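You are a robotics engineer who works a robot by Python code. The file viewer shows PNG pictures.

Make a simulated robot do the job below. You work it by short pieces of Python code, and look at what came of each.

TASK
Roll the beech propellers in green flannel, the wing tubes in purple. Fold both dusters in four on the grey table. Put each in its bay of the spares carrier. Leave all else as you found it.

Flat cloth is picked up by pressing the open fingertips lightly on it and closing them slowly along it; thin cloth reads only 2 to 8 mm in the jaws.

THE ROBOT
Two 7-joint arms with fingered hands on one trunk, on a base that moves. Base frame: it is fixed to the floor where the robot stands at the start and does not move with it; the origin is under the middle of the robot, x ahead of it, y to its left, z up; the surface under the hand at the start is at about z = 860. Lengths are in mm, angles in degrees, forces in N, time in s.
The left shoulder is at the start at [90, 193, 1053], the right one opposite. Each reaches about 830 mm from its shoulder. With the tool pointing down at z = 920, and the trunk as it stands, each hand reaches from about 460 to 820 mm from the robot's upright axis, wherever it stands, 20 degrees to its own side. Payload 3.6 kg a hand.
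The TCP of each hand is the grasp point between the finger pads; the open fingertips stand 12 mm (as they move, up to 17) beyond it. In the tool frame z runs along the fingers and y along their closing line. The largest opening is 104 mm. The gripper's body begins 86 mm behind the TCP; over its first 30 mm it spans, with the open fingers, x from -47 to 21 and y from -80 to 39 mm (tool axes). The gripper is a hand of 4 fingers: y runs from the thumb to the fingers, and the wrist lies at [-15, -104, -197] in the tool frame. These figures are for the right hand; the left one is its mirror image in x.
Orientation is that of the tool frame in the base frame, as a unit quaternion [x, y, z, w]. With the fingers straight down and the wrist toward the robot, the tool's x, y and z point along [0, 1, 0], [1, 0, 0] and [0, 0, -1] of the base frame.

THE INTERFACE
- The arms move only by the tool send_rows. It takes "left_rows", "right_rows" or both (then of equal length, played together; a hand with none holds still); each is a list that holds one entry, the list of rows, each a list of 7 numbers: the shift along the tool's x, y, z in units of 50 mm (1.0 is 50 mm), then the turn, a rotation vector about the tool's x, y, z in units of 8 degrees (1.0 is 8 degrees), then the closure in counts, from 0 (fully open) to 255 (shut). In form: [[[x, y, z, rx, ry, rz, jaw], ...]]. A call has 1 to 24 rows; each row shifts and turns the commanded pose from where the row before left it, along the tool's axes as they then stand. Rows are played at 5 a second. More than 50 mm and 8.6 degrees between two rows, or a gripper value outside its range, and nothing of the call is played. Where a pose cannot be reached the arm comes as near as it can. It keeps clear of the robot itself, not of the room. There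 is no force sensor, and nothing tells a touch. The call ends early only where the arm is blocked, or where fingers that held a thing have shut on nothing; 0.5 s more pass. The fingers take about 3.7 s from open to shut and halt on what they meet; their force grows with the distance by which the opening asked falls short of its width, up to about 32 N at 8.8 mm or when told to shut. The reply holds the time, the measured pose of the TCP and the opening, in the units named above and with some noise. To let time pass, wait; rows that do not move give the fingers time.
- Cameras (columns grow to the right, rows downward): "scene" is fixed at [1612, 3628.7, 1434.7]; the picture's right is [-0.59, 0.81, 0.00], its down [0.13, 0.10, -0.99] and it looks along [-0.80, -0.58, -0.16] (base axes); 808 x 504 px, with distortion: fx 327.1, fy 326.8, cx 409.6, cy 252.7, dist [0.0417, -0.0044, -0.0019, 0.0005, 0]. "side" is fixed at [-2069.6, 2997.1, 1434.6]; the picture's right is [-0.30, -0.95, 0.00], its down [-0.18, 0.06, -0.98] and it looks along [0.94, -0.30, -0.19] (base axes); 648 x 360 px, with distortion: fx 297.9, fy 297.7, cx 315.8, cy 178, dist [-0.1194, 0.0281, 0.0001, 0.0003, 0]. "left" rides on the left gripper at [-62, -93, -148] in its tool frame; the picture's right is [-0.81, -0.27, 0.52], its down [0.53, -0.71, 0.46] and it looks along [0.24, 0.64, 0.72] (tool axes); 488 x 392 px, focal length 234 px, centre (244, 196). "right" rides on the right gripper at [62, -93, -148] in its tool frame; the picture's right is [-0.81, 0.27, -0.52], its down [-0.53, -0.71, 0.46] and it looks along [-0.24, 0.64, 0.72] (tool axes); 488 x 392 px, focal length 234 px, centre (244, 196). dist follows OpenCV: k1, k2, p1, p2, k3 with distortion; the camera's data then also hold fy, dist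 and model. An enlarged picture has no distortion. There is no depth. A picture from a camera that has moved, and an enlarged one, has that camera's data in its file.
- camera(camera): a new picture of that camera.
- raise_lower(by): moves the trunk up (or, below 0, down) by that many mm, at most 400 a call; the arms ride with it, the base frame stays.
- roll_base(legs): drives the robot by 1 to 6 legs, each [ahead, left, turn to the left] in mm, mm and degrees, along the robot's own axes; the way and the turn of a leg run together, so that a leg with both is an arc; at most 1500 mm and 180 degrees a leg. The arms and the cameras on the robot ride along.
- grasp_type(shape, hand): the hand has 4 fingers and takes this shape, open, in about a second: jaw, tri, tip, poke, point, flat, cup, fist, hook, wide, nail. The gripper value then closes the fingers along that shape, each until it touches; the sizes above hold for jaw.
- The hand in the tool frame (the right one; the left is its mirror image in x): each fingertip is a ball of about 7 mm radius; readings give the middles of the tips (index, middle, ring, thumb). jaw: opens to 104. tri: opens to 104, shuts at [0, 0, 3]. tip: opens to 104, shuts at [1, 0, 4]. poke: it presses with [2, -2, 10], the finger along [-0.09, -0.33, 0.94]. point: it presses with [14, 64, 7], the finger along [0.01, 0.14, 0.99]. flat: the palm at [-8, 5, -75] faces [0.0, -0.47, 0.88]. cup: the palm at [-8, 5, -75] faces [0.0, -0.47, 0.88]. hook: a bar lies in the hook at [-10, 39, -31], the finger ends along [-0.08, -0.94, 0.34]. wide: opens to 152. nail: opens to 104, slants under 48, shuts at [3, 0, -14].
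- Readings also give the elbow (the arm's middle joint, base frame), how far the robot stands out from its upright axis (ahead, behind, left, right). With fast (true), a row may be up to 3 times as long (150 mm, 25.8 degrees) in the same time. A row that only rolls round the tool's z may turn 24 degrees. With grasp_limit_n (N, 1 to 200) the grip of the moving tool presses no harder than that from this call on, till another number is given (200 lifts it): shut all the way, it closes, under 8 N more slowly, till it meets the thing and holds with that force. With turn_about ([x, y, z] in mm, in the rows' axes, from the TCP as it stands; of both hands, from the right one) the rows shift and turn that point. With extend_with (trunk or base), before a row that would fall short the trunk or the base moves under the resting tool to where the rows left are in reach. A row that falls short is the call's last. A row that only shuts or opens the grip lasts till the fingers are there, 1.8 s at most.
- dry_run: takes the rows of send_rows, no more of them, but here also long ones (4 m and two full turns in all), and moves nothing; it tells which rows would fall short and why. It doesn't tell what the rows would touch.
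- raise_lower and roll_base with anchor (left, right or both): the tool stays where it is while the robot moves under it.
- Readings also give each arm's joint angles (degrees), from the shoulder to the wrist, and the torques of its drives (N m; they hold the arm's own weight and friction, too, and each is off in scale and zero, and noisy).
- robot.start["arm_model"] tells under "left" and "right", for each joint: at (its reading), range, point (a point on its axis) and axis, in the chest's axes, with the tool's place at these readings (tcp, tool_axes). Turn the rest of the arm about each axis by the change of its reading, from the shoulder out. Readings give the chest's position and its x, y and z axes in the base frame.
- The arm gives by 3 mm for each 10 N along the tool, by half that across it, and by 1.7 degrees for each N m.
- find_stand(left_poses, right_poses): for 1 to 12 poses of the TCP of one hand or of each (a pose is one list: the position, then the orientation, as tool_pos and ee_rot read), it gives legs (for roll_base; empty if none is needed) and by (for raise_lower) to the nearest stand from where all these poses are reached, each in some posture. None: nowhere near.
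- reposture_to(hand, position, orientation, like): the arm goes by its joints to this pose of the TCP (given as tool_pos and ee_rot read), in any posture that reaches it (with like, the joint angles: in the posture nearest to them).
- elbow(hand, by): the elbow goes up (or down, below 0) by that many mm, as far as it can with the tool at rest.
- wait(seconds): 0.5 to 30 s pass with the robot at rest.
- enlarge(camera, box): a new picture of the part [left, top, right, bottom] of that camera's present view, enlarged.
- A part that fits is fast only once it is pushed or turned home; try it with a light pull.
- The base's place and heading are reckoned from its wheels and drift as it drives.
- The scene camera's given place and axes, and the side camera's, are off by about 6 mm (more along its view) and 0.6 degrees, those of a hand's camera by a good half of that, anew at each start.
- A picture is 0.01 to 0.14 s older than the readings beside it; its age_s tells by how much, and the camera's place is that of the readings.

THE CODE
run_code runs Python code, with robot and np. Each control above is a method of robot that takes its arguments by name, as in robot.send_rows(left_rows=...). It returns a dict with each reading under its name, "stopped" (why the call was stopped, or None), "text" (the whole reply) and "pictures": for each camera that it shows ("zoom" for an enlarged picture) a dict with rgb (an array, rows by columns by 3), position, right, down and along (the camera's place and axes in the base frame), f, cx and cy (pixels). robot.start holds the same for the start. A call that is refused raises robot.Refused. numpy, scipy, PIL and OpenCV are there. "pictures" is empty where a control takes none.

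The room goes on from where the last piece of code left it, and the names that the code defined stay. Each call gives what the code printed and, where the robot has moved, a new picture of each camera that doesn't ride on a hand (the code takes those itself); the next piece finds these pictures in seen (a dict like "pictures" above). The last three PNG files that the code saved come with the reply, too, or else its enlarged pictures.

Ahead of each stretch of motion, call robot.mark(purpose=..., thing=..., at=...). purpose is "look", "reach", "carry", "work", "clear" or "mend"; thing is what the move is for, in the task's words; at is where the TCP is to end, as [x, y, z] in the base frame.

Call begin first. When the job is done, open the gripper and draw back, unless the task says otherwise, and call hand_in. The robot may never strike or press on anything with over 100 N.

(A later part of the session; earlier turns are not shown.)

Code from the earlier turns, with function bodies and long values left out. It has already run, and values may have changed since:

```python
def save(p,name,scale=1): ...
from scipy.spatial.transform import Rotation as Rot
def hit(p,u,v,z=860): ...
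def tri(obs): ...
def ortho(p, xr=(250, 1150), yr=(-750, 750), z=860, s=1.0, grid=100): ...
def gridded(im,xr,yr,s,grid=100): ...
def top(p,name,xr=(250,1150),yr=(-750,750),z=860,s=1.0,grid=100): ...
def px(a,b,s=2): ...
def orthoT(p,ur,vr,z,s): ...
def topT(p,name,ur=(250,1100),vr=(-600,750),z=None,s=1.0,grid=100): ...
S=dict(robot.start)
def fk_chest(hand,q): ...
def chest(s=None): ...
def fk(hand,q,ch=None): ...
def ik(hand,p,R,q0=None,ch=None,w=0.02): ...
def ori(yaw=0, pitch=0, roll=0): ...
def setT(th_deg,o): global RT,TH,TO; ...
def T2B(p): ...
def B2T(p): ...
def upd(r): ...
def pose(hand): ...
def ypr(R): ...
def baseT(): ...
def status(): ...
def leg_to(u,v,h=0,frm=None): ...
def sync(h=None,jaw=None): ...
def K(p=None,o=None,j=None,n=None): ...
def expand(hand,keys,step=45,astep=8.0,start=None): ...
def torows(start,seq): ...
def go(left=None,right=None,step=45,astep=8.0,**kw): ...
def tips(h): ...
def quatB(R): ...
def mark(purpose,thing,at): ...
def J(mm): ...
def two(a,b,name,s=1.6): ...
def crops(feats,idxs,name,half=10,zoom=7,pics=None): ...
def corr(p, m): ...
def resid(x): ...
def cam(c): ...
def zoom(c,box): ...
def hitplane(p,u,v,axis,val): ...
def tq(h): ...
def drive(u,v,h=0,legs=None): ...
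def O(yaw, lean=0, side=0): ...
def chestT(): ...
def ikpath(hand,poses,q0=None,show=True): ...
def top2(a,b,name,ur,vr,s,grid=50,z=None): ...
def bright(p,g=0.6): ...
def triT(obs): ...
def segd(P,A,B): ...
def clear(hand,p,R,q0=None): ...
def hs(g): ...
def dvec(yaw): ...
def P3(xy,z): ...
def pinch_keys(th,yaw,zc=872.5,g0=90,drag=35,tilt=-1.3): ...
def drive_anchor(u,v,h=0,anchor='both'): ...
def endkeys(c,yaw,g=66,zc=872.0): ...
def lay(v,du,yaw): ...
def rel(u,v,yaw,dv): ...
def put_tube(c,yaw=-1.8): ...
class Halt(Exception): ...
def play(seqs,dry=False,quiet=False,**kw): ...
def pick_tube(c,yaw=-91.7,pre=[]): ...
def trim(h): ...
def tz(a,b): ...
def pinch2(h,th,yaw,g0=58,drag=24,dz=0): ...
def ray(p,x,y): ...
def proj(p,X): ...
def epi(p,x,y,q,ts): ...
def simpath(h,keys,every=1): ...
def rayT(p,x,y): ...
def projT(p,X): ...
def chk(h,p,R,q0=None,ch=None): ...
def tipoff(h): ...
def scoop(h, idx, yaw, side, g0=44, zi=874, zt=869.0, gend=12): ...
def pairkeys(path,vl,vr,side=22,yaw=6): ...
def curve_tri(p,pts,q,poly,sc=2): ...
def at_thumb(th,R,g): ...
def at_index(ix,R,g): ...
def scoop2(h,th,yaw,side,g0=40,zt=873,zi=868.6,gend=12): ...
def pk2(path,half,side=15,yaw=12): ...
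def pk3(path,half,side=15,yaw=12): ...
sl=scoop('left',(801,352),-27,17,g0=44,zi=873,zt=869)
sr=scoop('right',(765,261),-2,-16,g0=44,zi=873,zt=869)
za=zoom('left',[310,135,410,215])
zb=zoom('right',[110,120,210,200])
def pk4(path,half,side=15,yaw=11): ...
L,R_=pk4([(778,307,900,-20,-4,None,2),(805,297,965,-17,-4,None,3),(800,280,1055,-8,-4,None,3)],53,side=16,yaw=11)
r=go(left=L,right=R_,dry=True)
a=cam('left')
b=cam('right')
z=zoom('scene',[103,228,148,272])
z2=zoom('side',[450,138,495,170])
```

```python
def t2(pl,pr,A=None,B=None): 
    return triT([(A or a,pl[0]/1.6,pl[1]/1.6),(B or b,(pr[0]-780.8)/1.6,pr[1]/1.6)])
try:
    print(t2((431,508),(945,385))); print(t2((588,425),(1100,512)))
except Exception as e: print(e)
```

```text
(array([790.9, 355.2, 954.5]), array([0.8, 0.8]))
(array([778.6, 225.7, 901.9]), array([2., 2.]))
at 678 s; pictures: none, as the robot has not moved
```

```python
L,R_=pk4([(780,245,1078,-5,-5,None,2),(715,70,1076,0,-7,None,6),(698,61,1045,0,-7,None,2),(700,61,1026,0,-6,None,1),(765,61,975,0,-5,None,4),(808,61,932,0,-4,None,3)],53,side=15,yaw=11)
r=go(left=L,right=R_,dry=True); assert 'every row' in r['text']
mark('carry','pink duster',[808,61,932])
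go(left=L,right=R_)
a=cam('left');b=cam('right')
two(a,b,'h.png')
z=zoom('scene',[108,235,148,268]); save(z,'z.png',1)
top2(a,b,'t.png',(640,940),((-80,220),(-80,220)),2.4,z=880)
```

```text
every row is in reach
left fingertips at the last pose, as now bent (base frame): [[810.0, -139.0, 931.0], [807.0, -110.0, 987.0], [814.0, -93.0, 990.0], [796.0, -131.0, 930.0]]
right fingertips at the last pose, as now bent (base frame): [[780.0, -233.0, 929.0], [761.0, -255.0, 987.0], [757.0, -273.0, 989.0], [764.0, -231.0, 928.0]]
left [806.8 114.4 932.4] [-10.9  -7.1 -13.9] err [-1.2  0.4  0.4] 0.4 open 6.4 q [123, 15, -76, 80, 56, -67, 60]
right [807.    9.4 931.8] [10.7 -6.9 14.2] err [-1.   1.4 -0.2] 0.3 open 2.6 q [125, 52, -79, 90, 80, -55, 33]
at 685 s; pictures: scene, side, h.png, z.png, t.png
```

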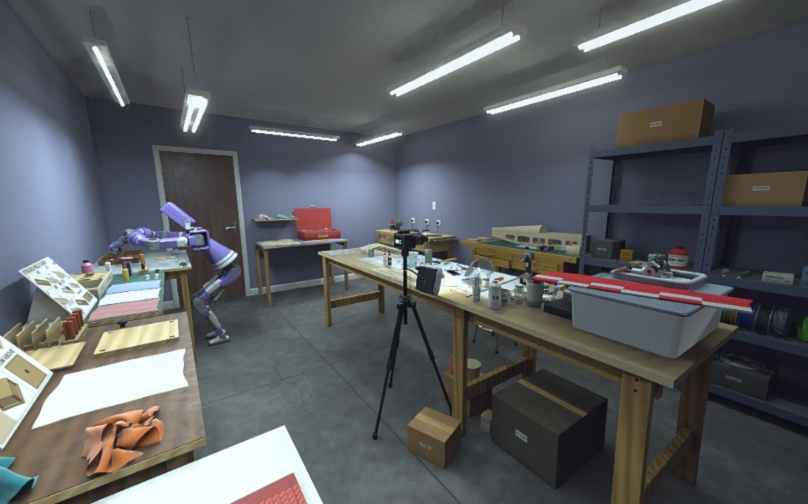

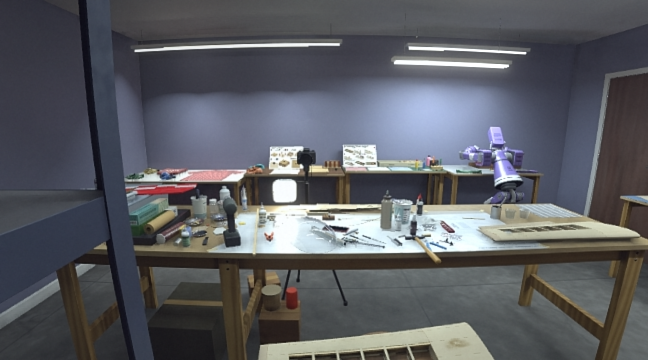

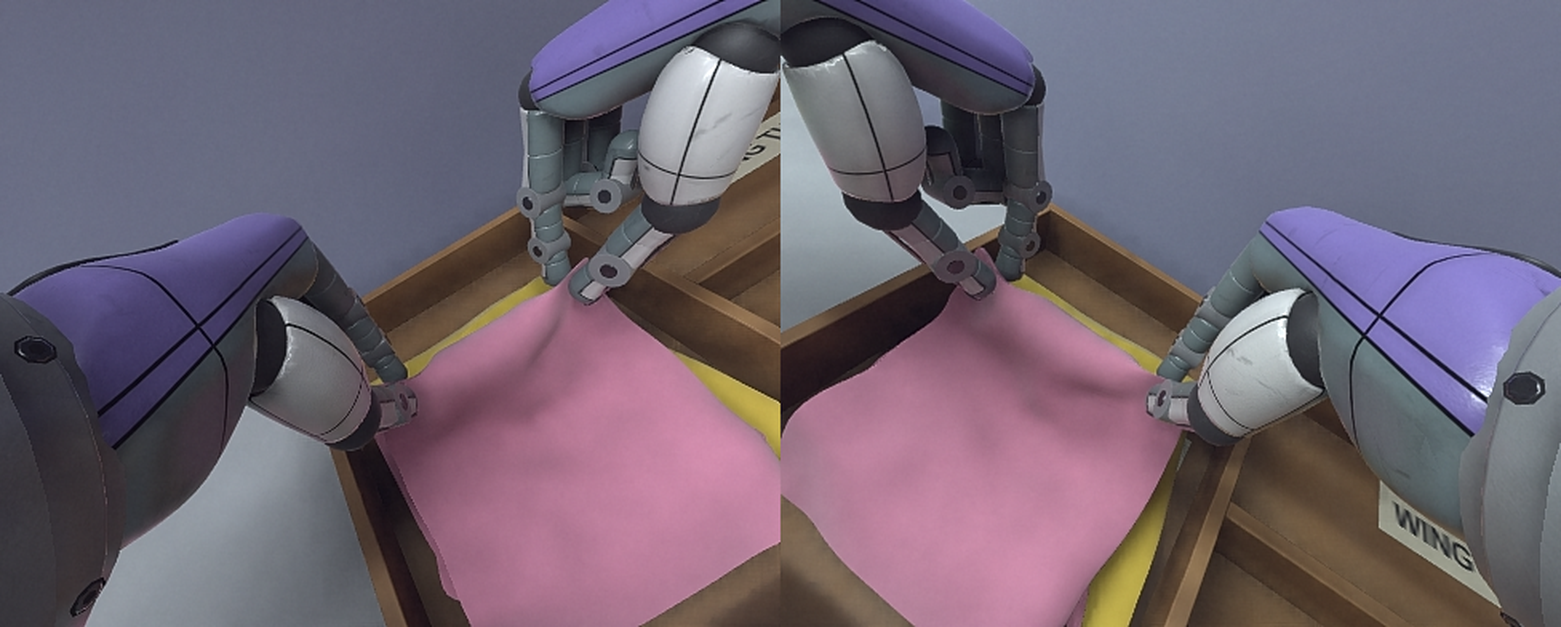

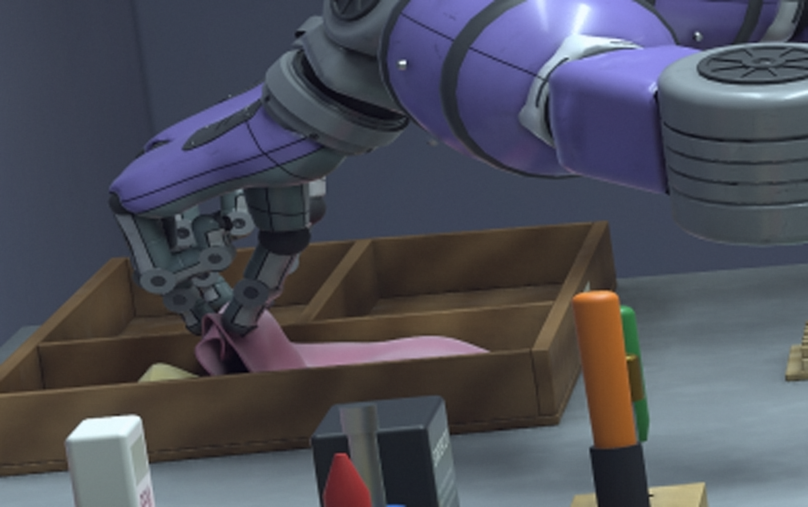

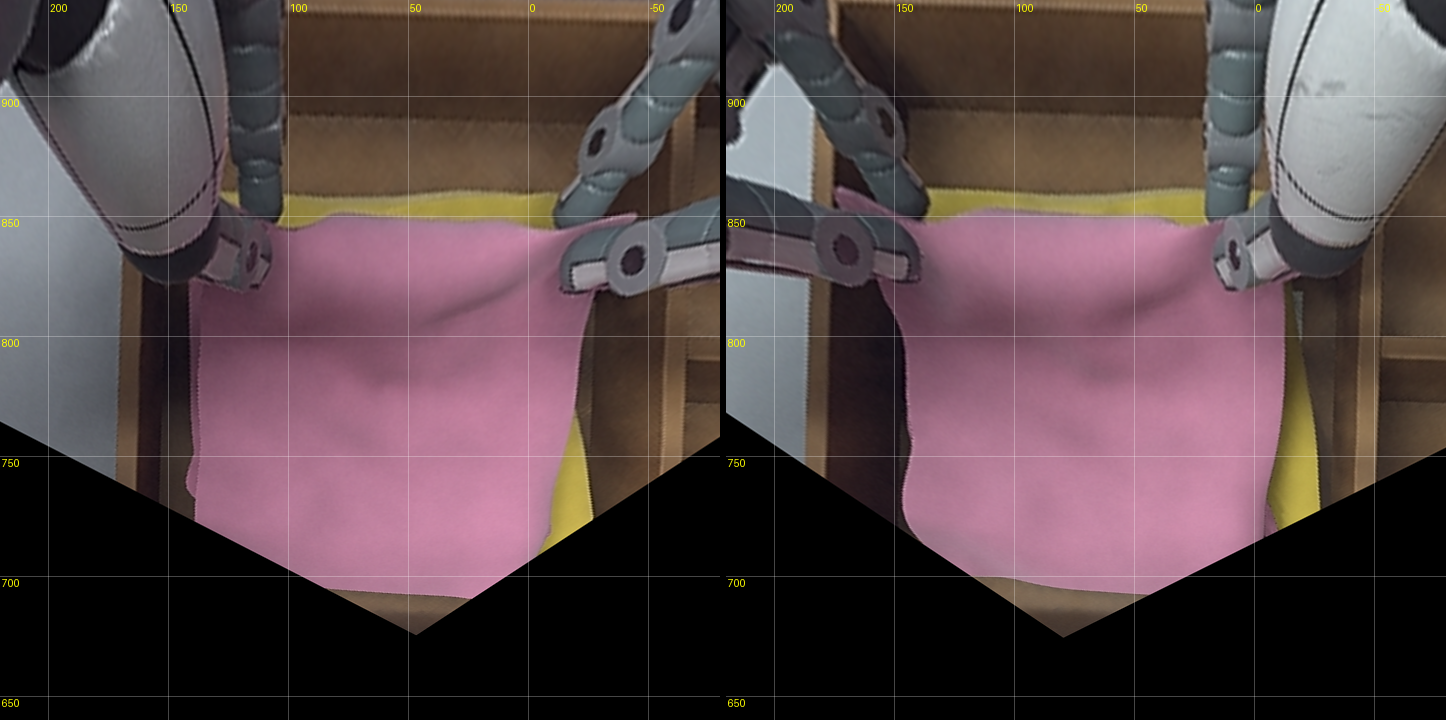

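```python
za=zoom('left',[230,290,360,392]); zb=zoom('right',[0,220,130,350])
two(za,zb,'h.png')
```

```text
at 685 s; pictures: h.png
```

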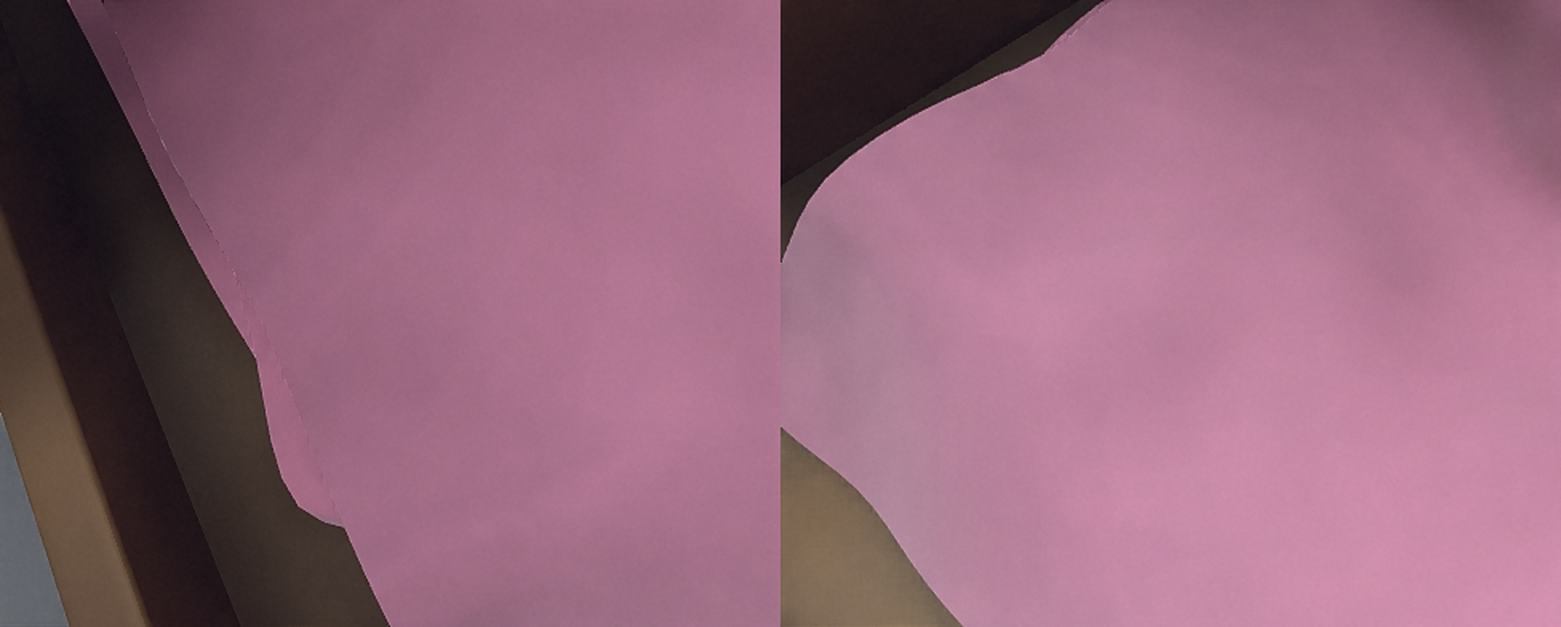

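```python
L,R_=pk4([(838,60,914,0,-5,None,2),(853,60,897,0,-7,None,2),(859,60,897,0,-8,J(24),3),(862,60,922,0,-9,J(36),2),(800,60,1010,0,-6,J(50),4)],53,side=15,yaw=11)
r=go(left=L,right=R_,dry=True); assert 'every row' in r['text']
mark('carry','pink duster',[853,60,897])
go(left=L[:2],right=R_[:2])
mark('clear','pink duster',[800,60,1010])
go(left=L[2:],right=R_[2:])
a=cam('left');b=cam('right')
two(a,b,'h.png')
z=zoom('scene',[108,235,148,268]); save(z,'z.png',1)
top2(a,b,'t.png',(640,940),((-80,220),(-80,220)),2.4,z=884)
```

```text
every row is in reach
left fingertips at the last pose, as now bent (base frame): [[803.0, -137.0, 1009.0], [797.0, -108.0, 1065.0], [804.0, -91.0, 1068.0], [789.0, -129.0, 1008.0]]
right fingertips at the last pose, as now bent (base frame): [[772.0, -232.0, 1007.0], [752.0, -253.0, 1064.0], [747.0, -271.0, 1067.0], [756.0, -230.0, 1006.0]]
left [851.8 113.6 898.3] [-11.1  -9.7 -13.4] err [-1.2  0.6  1.3] 0.3 open 6.4 q [119, 11, -77, 69, 53, -58, 55]
right [852.3   8.1 896.8] [10.9 -9.7 13.6] err [-0.7  1.1 -0.2] 0.3 open 2.6 q [121, 46, -81, 78, 80, -48, 26]
left [ 798.6  113.7 1011.2] [-10.9  -8.9 -13.6] err [-1.4  0.7  1.2] 0.3 open 49.3 q [130, 14, -72, 80, 60, -73, 59]
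right [ 799.     8.2 1010.2] [10.5 -8.8 13.6] err [-1.   1.2  0.2] 0.2 open 48.7 q [133, 51, -78, 89, 84, -62, 33]
at 688 s; pictures: scene, side, h.png, z.png, t.png
```

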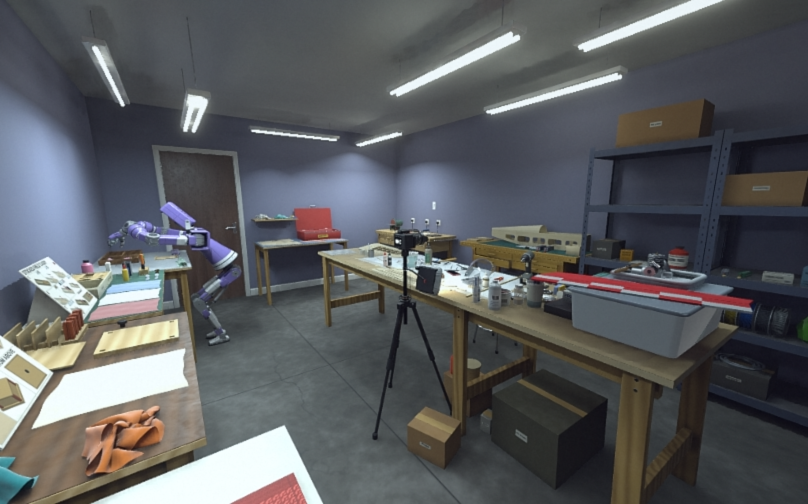

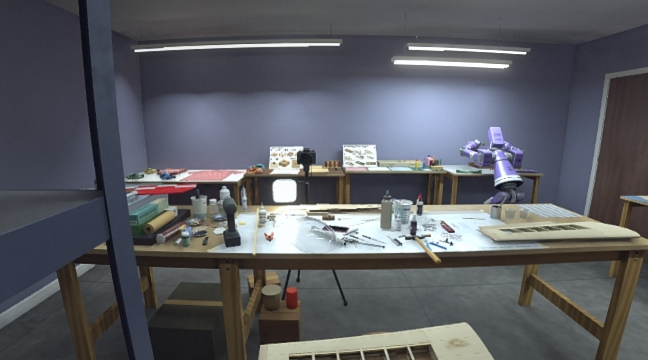

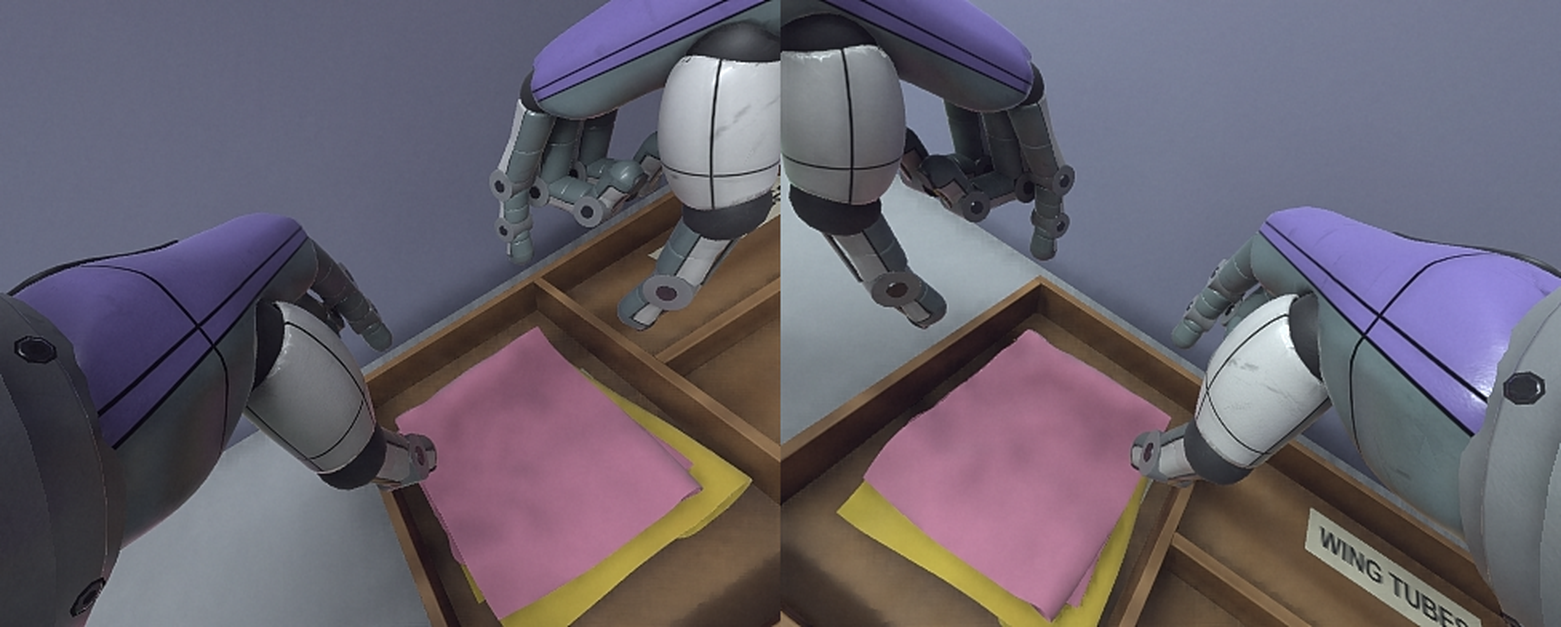

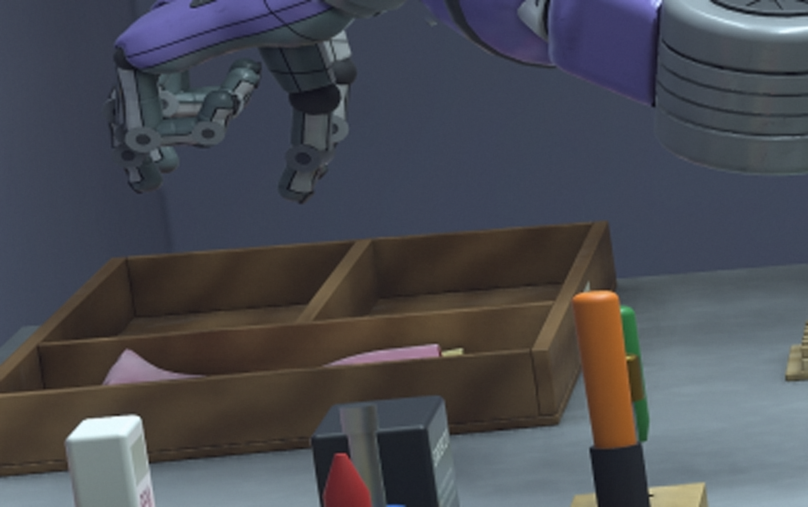

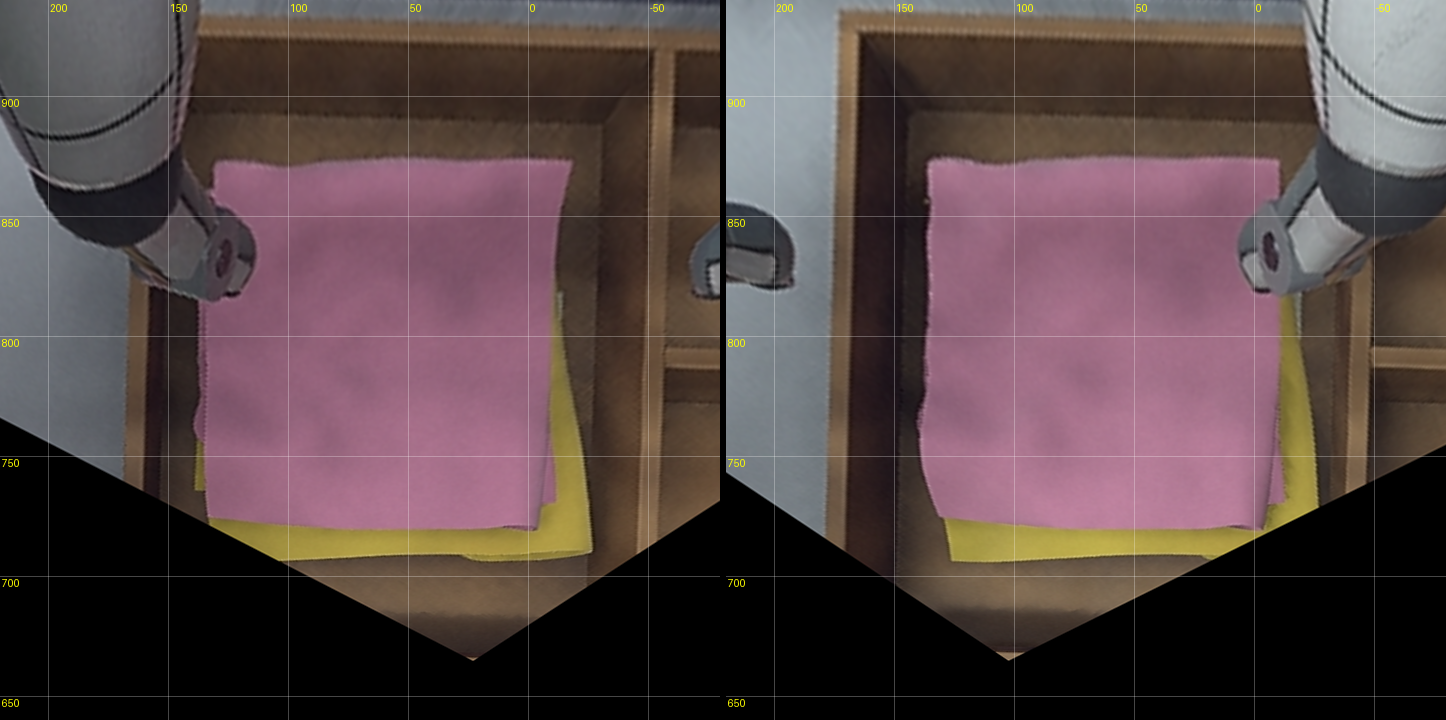

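```python
mark('reach','green roll',[368,580,960])
drive(-58,453,0)
Lk=[K([372,575,975],ori(0,0,0),J(66),n=7)]; Rk=[K([372,330,975],ori(0,0,0),J(66),n=7)]
clear('left',[372,575,975],ori(0))
r=go(left=Lk,right=Rk,dry=True)
z2=zoom('side',[450,150,495,180]); save(z2,'z2.png',1)
```

```text
t 691.5 stopped None base [-51.2 458.3  -0.5] chest [  21.  459. 1063.]
left [ 598.3  373.9 1010.8] [-11.2  -8.8 -13.6] open 49.3 tip q [130, 14, -72, 80, 60, -73, 59] elb [ 349.  697. 1083.]
right [ 598.   268.1 1010. ] [10.3 -8.8 13.6] open 49.0 tip q [133, 51, -78, 89, 84, -62, 33] elb [ 247.   38. 1087.]
[372 575 975] [ 135.   50.  -70.  139.   77. -102.   85.] 0.0 q6pt [ 268.  590. 1172.] q7pt [ 301.  590. 1128.] {'green': (382, 355, 284), 'orange': (381, 405, 347)}
every row is in reach
left fingertips at the last pose, as now bent (base frame): [[558.0, 427.0, 971.0], [527.0, 446.0, 1022.0], [529.0, 462.0, 1031.0], [497.0, 446.0, 972.0]]
right fingertips at the last pose, as now bent (base frame): [[485.0, 193.0, 971.0], [448.0, 195.0, 1022.0], [440.0, 181.0, 1031.0], [423.0, 213.0, 972.0]]
at 692 s; pictures: scene, side, z2.png
```

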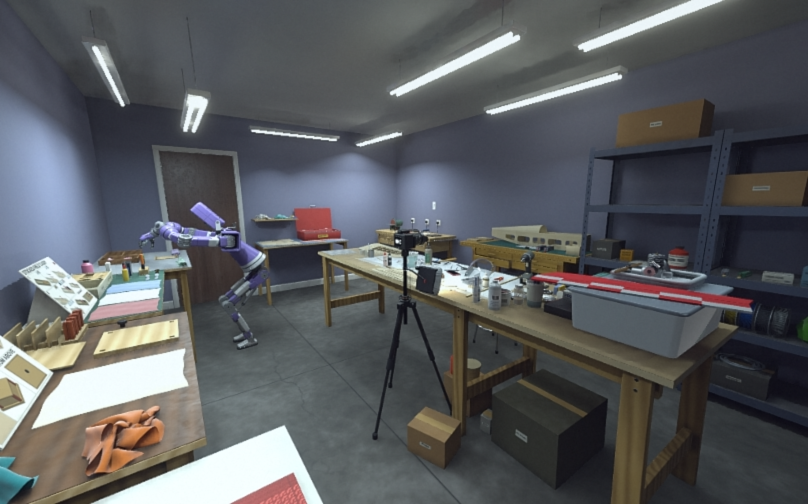

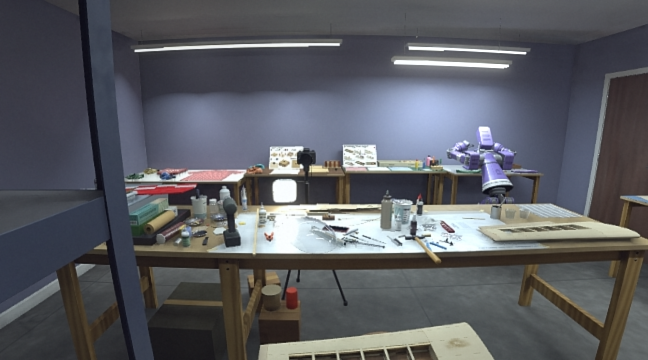

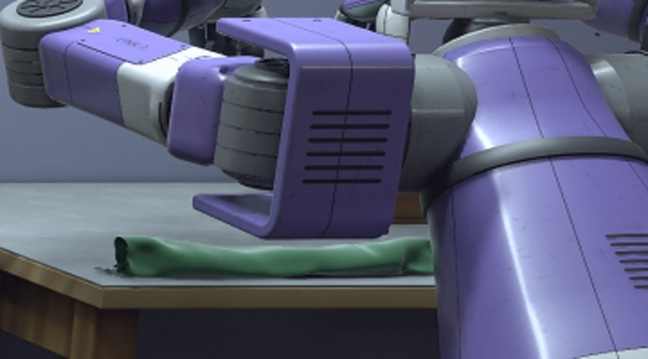

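```python
Lk=[K([374,578,955],ori(0,0,0),J(66),n=8)]; Rk=[K([374,330,955],ori(0,0,0),J(66),n=8)]
r=go(left=Lk,right=Rk,dry=True); assert 'every row' in r['text']
mark('reach','green roll',[374,578,955])
go(left=Lk,right=Rk)
a=cam('left');b=cam('right')
two(a,b,'h.png')
top2(a,b,'t.png',(290,470),((400,660),(260,520)),2.8,z=872)
z=zoom('scene',[160,243,196,266]); save(z,'z.png',1)
```

```text
every row is in reach
left fingertips at the last pose, as now bent (base frame): [[561.0, 429.0, 951.0], [530.0, 448.0, 1002.0], [532.0, 464.0, 1011.0], [499.0, 448.0, 952.0]]
right fingertips at the last pose, as now bent (base frame): [[487.0, 192.0, 951.0], [450.0, 195.0, 1002.0], [442.0, 180.0, 1011.0], [425.0, 212.0, 952.0]]
left [374.3 577.9 955.5] [ 0.  -0.2  0. ] err [ 0.3 -0.1  0.5] 0.2 open 65.2 q [130, 51, -69, 141, 73, -102, 85]
right [373.9 329.5 955.1] [-0.2  0.2 -0. ] err [-0.1 -0.5  0.1] 0.2 open 64.7 q [142, 54, -82, 140, 75, -93, 85]
at 694 s; pictures: scene, side, h.png, t.png, z.png
```

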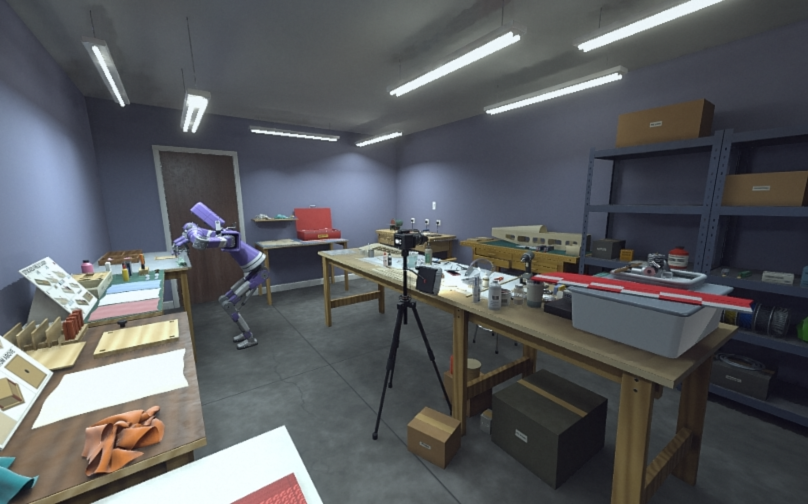

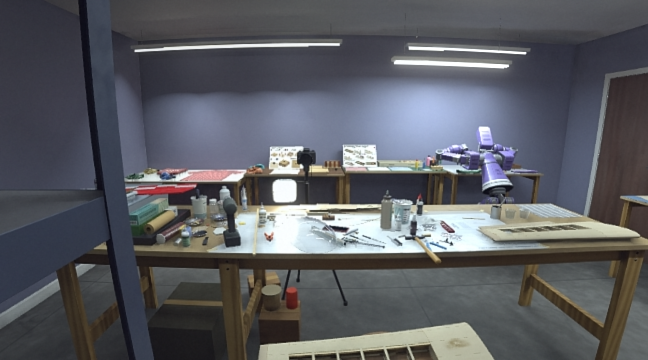

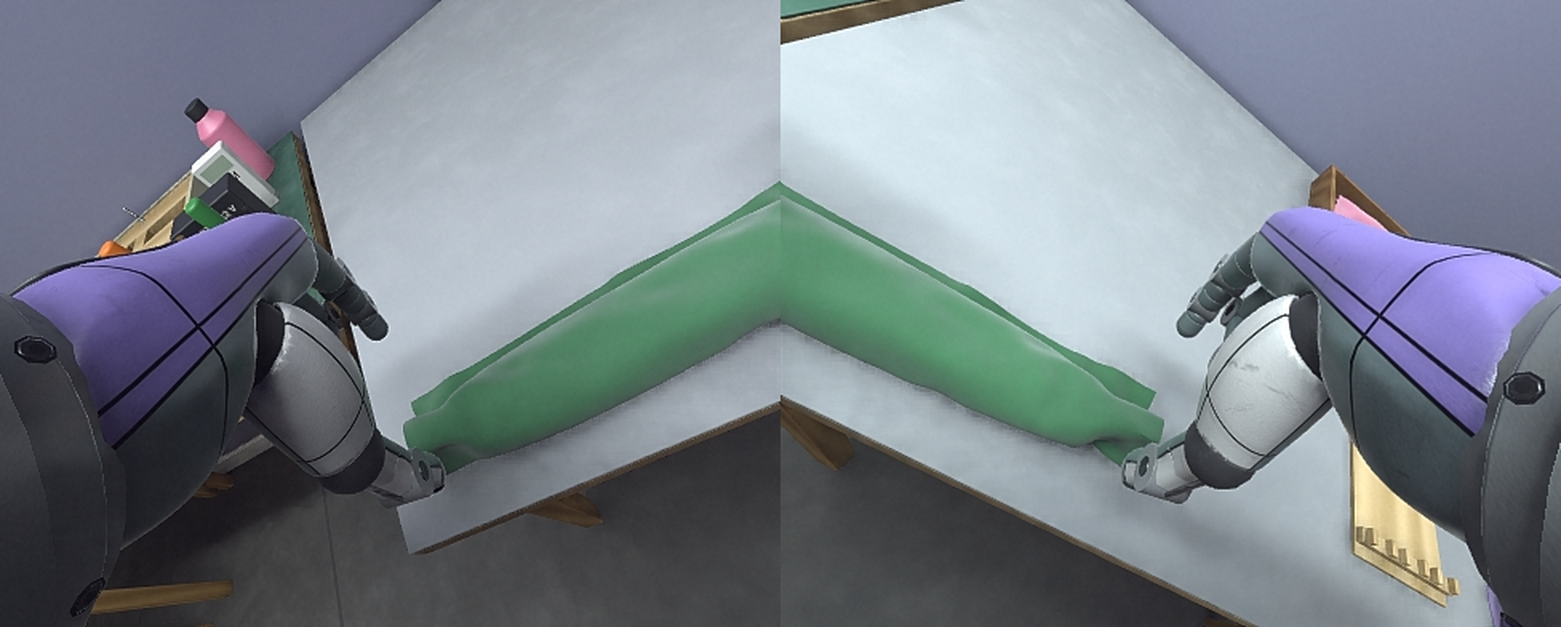

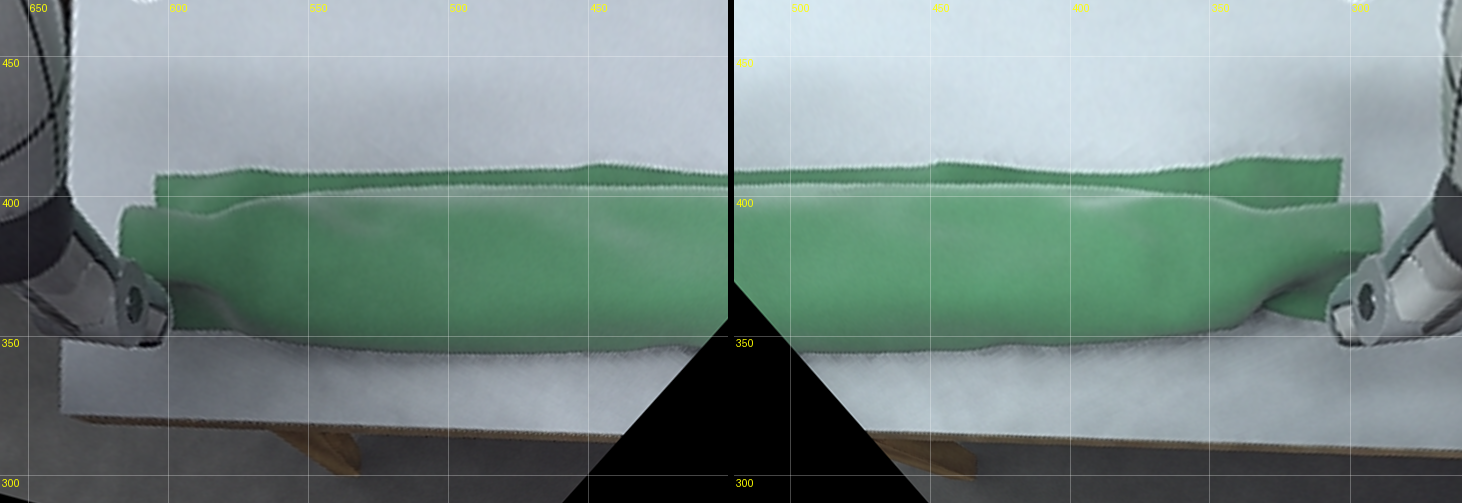

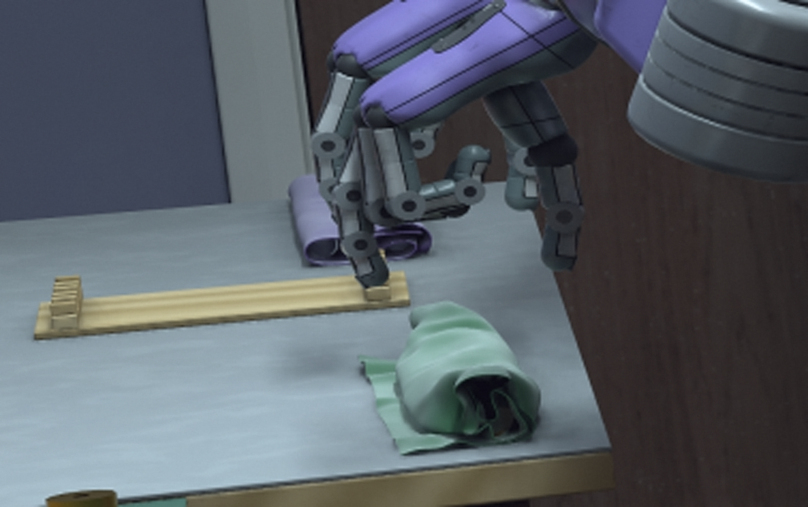

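```python
Lk=endkeys((380,577),0,g=68); Rk=endkeys((382,331),0,g=68)
r=go(left=Lk,right=Rk,dry=True); assert 'every row' in r['text']
mark('reach','green roll',[380,577,871])
go(left=Lk[:3],right=Rk[:3])
print(tips('left').round(1),tips('right').round(1))
go(left=Lk[3:],right=Rk[3:],grasp_limit_n=12)
a=cam('left');b=cam('right')
two(a,b,'h.png')
z=zoom('scene',[165,248,195,268]); save(z,'z.png',1)
```

```text
every row is in reach
left fingertips at the last pose, as now bent (base frame): [[575.0, 424.0, 871.0], [532.0, 447.0, 918.0], [533.0, 463.0, 927.0], [497.0, 448.0, 866.0]]
right fingertips at the last pose, as now bent (base frame): [[502.0, 189.0, 870.0], [454.0, 194.0, 918.0], [446.0, 180.0, 927.0], [425.0, 213.0, 866.0]]
left [380.  577.1 872.6] [-0.1 -0.1  0.1] err [-0.   0.1  0.6] 0.1 open 67.3 q [119, 52, -79, 144, 56, -96, 87]
right [381.6 331.4 872.2] [ 0.   0.2 -0. ] err [-0.4  0.4  0.2] 0.2 open 67.0 q [130, 54, -90, 143, 58, -89, 89]
[[421.  576.5 867.7]
 [376.3 586.  919.6]
 [372.9 602.1 928.8]
 [338.5 577.3 869.9]] [[423.1 331.4 868.1]
 [377.7 322.2 919.5]
 [375.  306.1 928. ]
 [340.3 331.4 869.5]]
left [385.8 576.2 874.1] [-0.  -2.4  0.4] err [ 5.8 -0.8  3.3] 1.6 open 7.5 q [119, 52, -79, 144, 53, -97, 87]
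right [385.4 331.5 872.7] [ 0.  -2.5 -0.1] err [3.4 0.5 1.9] 1.5 open 7.8 q [131, 54, -91, 144, 55, -89, 90]
at 699 s; pictures: scene, side, h.png, z.png
```

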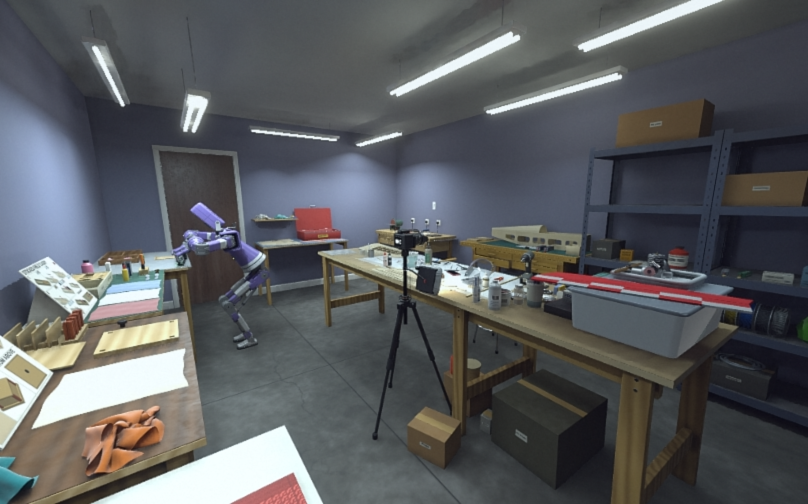

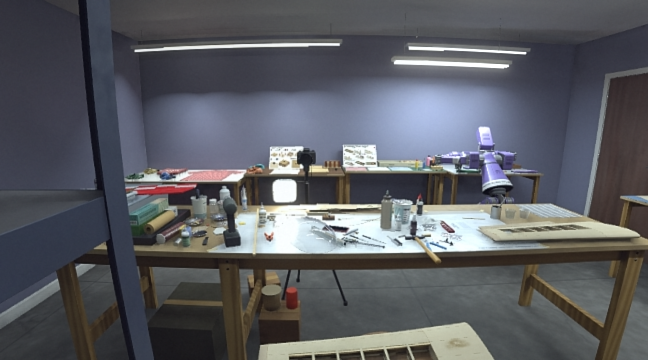

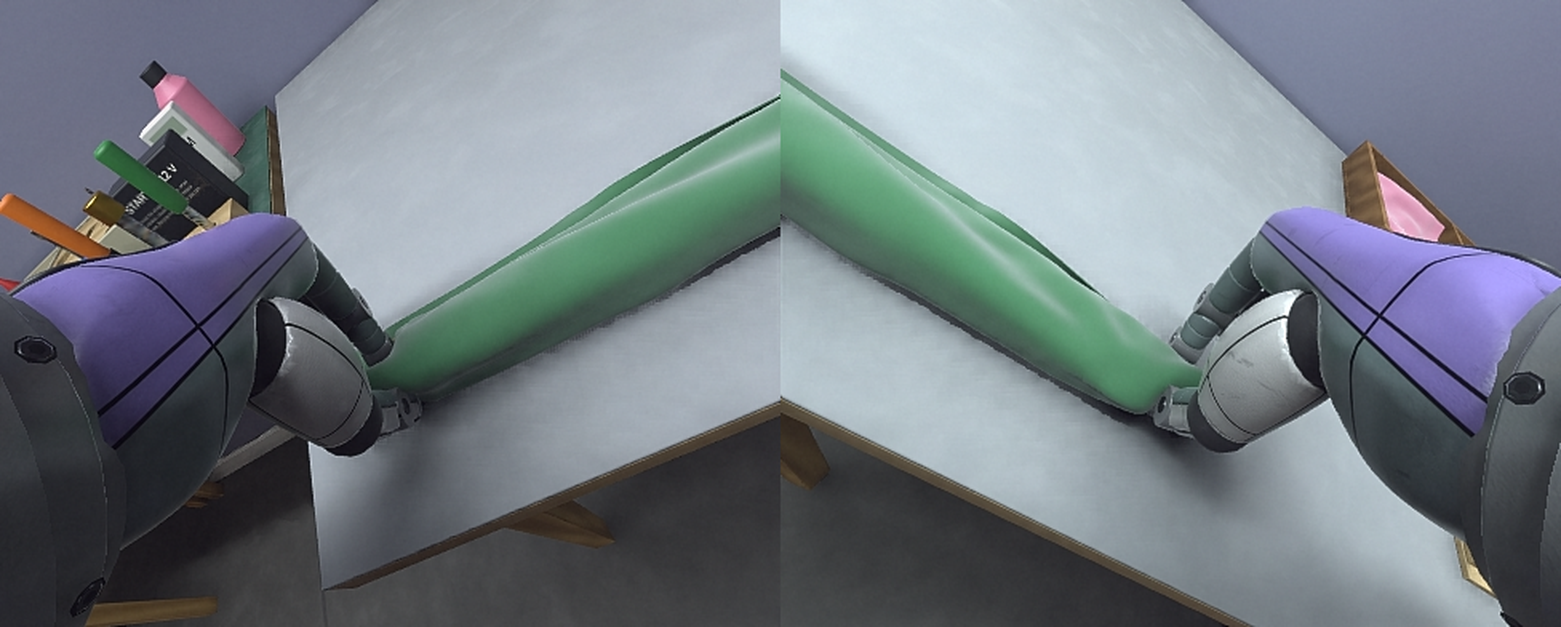

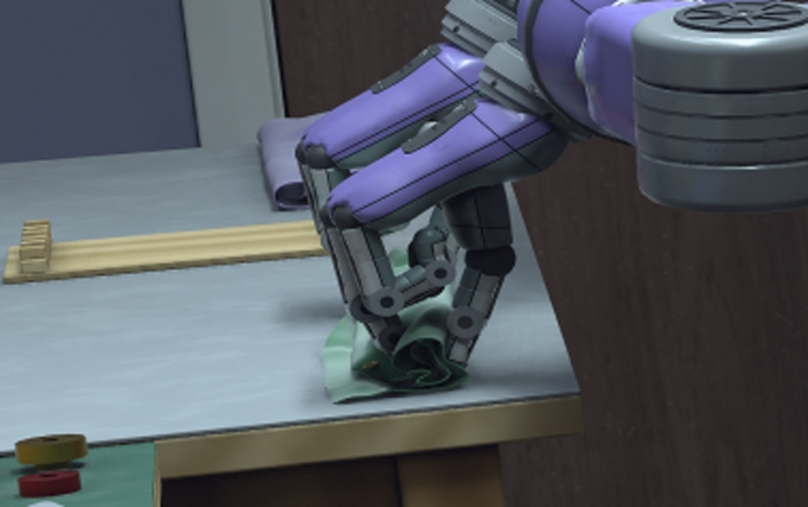

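```python
Lk=[K([392,578,890],ori(0,-2),n=2),K([410,578,945],ori(0,0),n=3)]; Rk=[K([392,330,889],ori(0,-2),n=2),K([410,330,945],ori(0,0),n=3)]
r=go(left=Lk,right=Rk,dry=True); assert 'every row' in r['text']
mark('carry','green roll',[410,578,945])
go(left=Lk,right=Rk)
a=cam('left');b=cam('right')
two(a,b,'h.png')
z=zoom('scene',[160,238,195,266]); save(z,'z.png',1)
z2=zoom('side',[450,150,495,180]); save(z2,'z2.png',1)
```

```text
every row is in reach
left fingertips at the last pose, as now bent (base frame): [[573.0, 419.0, 943.0], [572.0, 432.0, 1004.0], [575.0, 449.0, 1012.0], [560.0, 427.0, 943.0]]
right fingertips at the last pose, as now bent (base frame): [[503.0, 189.0, 942.0], [492.0, 182.0, 1003.0], [485.0, 168.0, 1010.0], [486.0, 193.0, 943.0]]
left [416.4 576.9 945.8] [0.3 1.5 0.4] err [ 6.4 -1.1  0.8] 1.6 open 4.3 q [127, 49, -71, 132, 68, -99, 78]
right [415.3 331.2 945.6] [0.1 1.4 0.2] err [5.3 1.2 0.6] 1.4 open 6.1 q [137, 52, -84, 132, 71, -90, 79]
at 705 s; pictures: scene, side, h.png, z.png, z2.png
```

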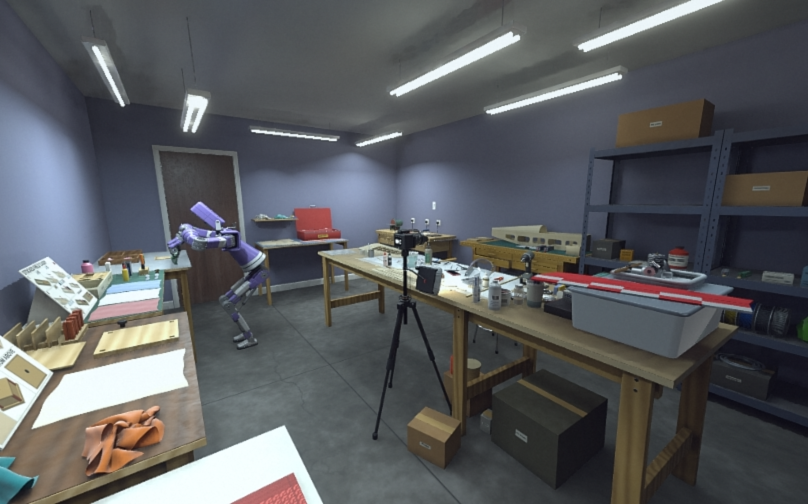

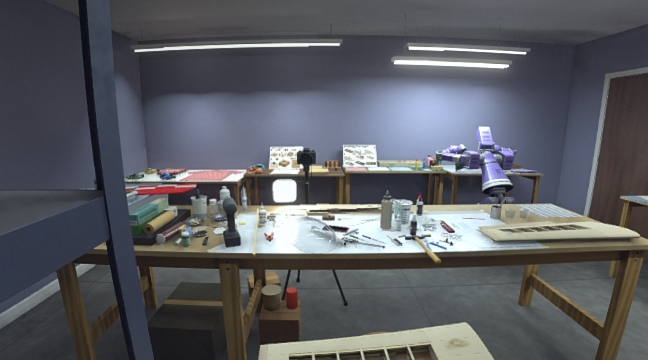

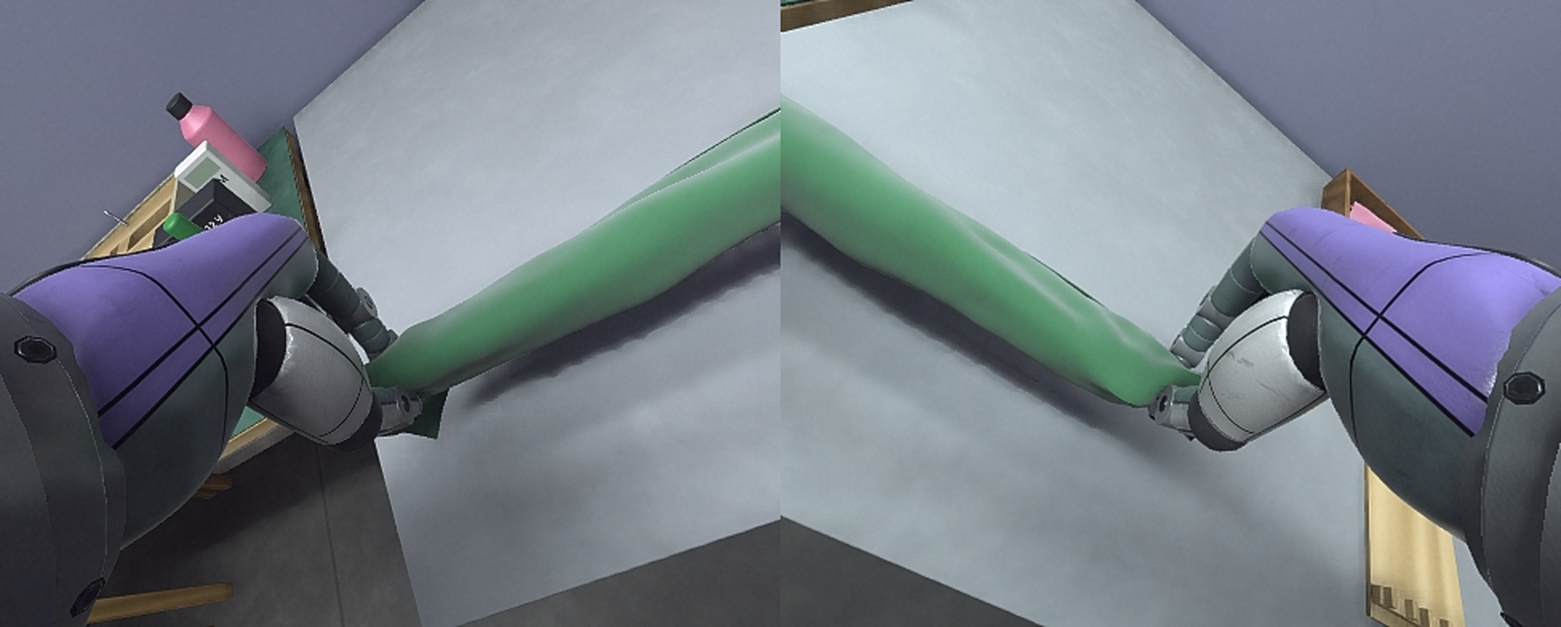

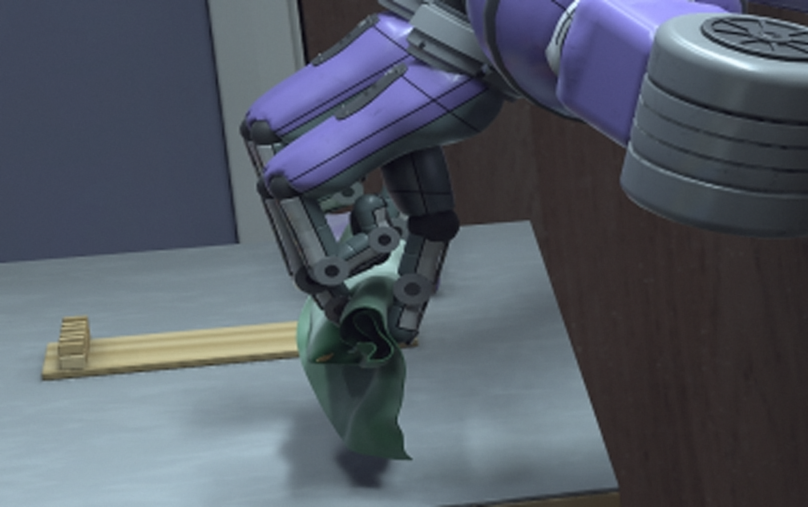

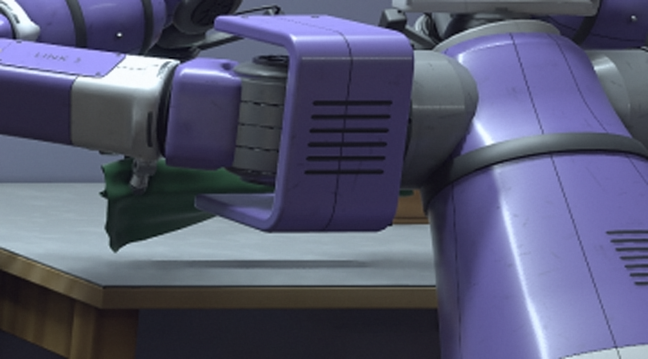

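```python
z=zoom('scene',[170,250,182,265]); save(z,'z.png',1)
z2=zoom('side',[454,158,472,172]); save(z2,'z2.png',1)
z3=zoom('side',[484,158,502,172]); save(z3,'z3.png',1)
```

```text
at 705 s; pictures: z.png, z2.png, z3.png
```

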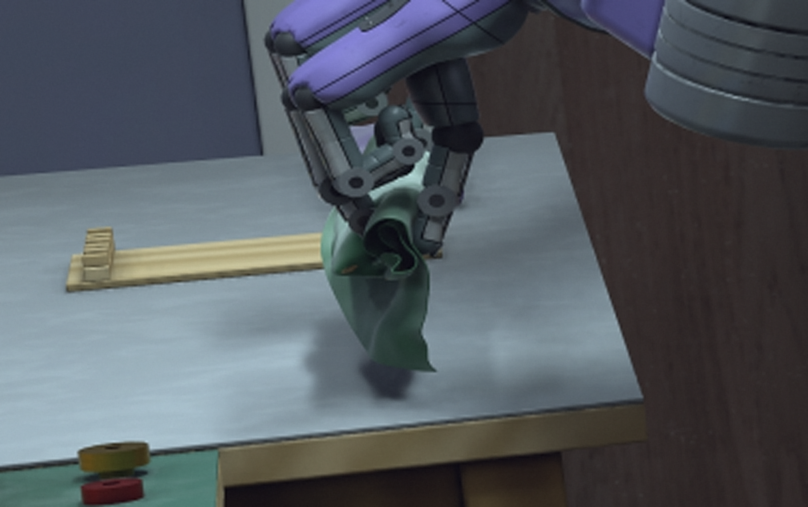

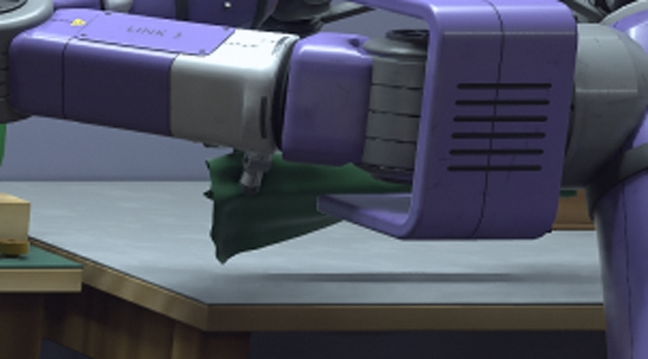

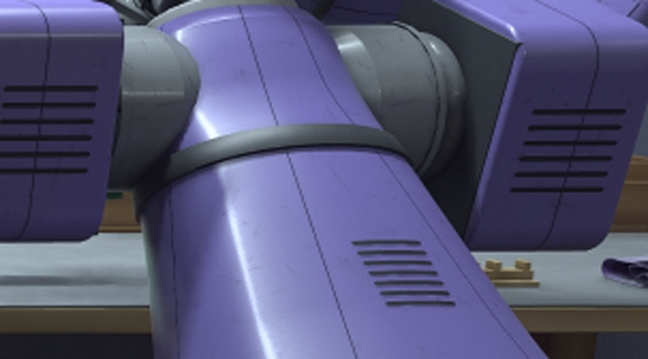

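```python
sync()
print([k for k in S.keys()])
for k in S:
    if 'stand' in k or 'out' in k or 'reach' in k: print(k,S[k])
z=zoom('scene',[150,240,270,360]); save(z,'z.png',1)
z2=zoom('side',[440,150,560,240]); save(z2,'z2.png',1)
```

```text
['stopped', 'text', 't', 'left_tool_pos', 'left_ee_rot', 'left_opening', 'left_shape', 'left_fingertips', 'left_joint angles', 'left_joint torques', 'left_elbow', 'right_tool_pos', 'right_ee_rot', 'right_opening', 'right_shape', 'right_fingertips', 'right_joint angles', 'right_joint torques', 'right_elbow', 'trunk travel left (down, up)', 'robot x, y, heading', 'stands out', 'chest position', 'chest axes', 'pictures', 'arm_model', "left joints allow a turn about the tool's z of", "right joints allow a turn about the tool's z of", 'right hand out of reach, approached as far as the arm can', 'stopped in row 11 (right hand)', 'stopped in row 8 (right hand)', 'stopped in row 6 (left hand)', 'left hand out of reach, approached as far as the arm can', 'taken', 'stopped in row 3 (left hand)']
stands out [510.0, 290.0, 480.0, 480.0]
left joints allow a turn about the tool's z of [230.0, -120.0]
right joints allow a turn about the tool's z of [120.0, -230.0]
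right hand out of reach, approached as far as the arm can row 6 (row 6: the arm is stretched; short by 5.0 mm and 1.0 degrees)
left hand out of reach, approached as far as the arm can row 8 (row 8: joint 6 at its end (1 is at the shoulder); short by 16.0 mm and 4.0 degrees)
at 705 s; pictures: z.png, z2.png
```

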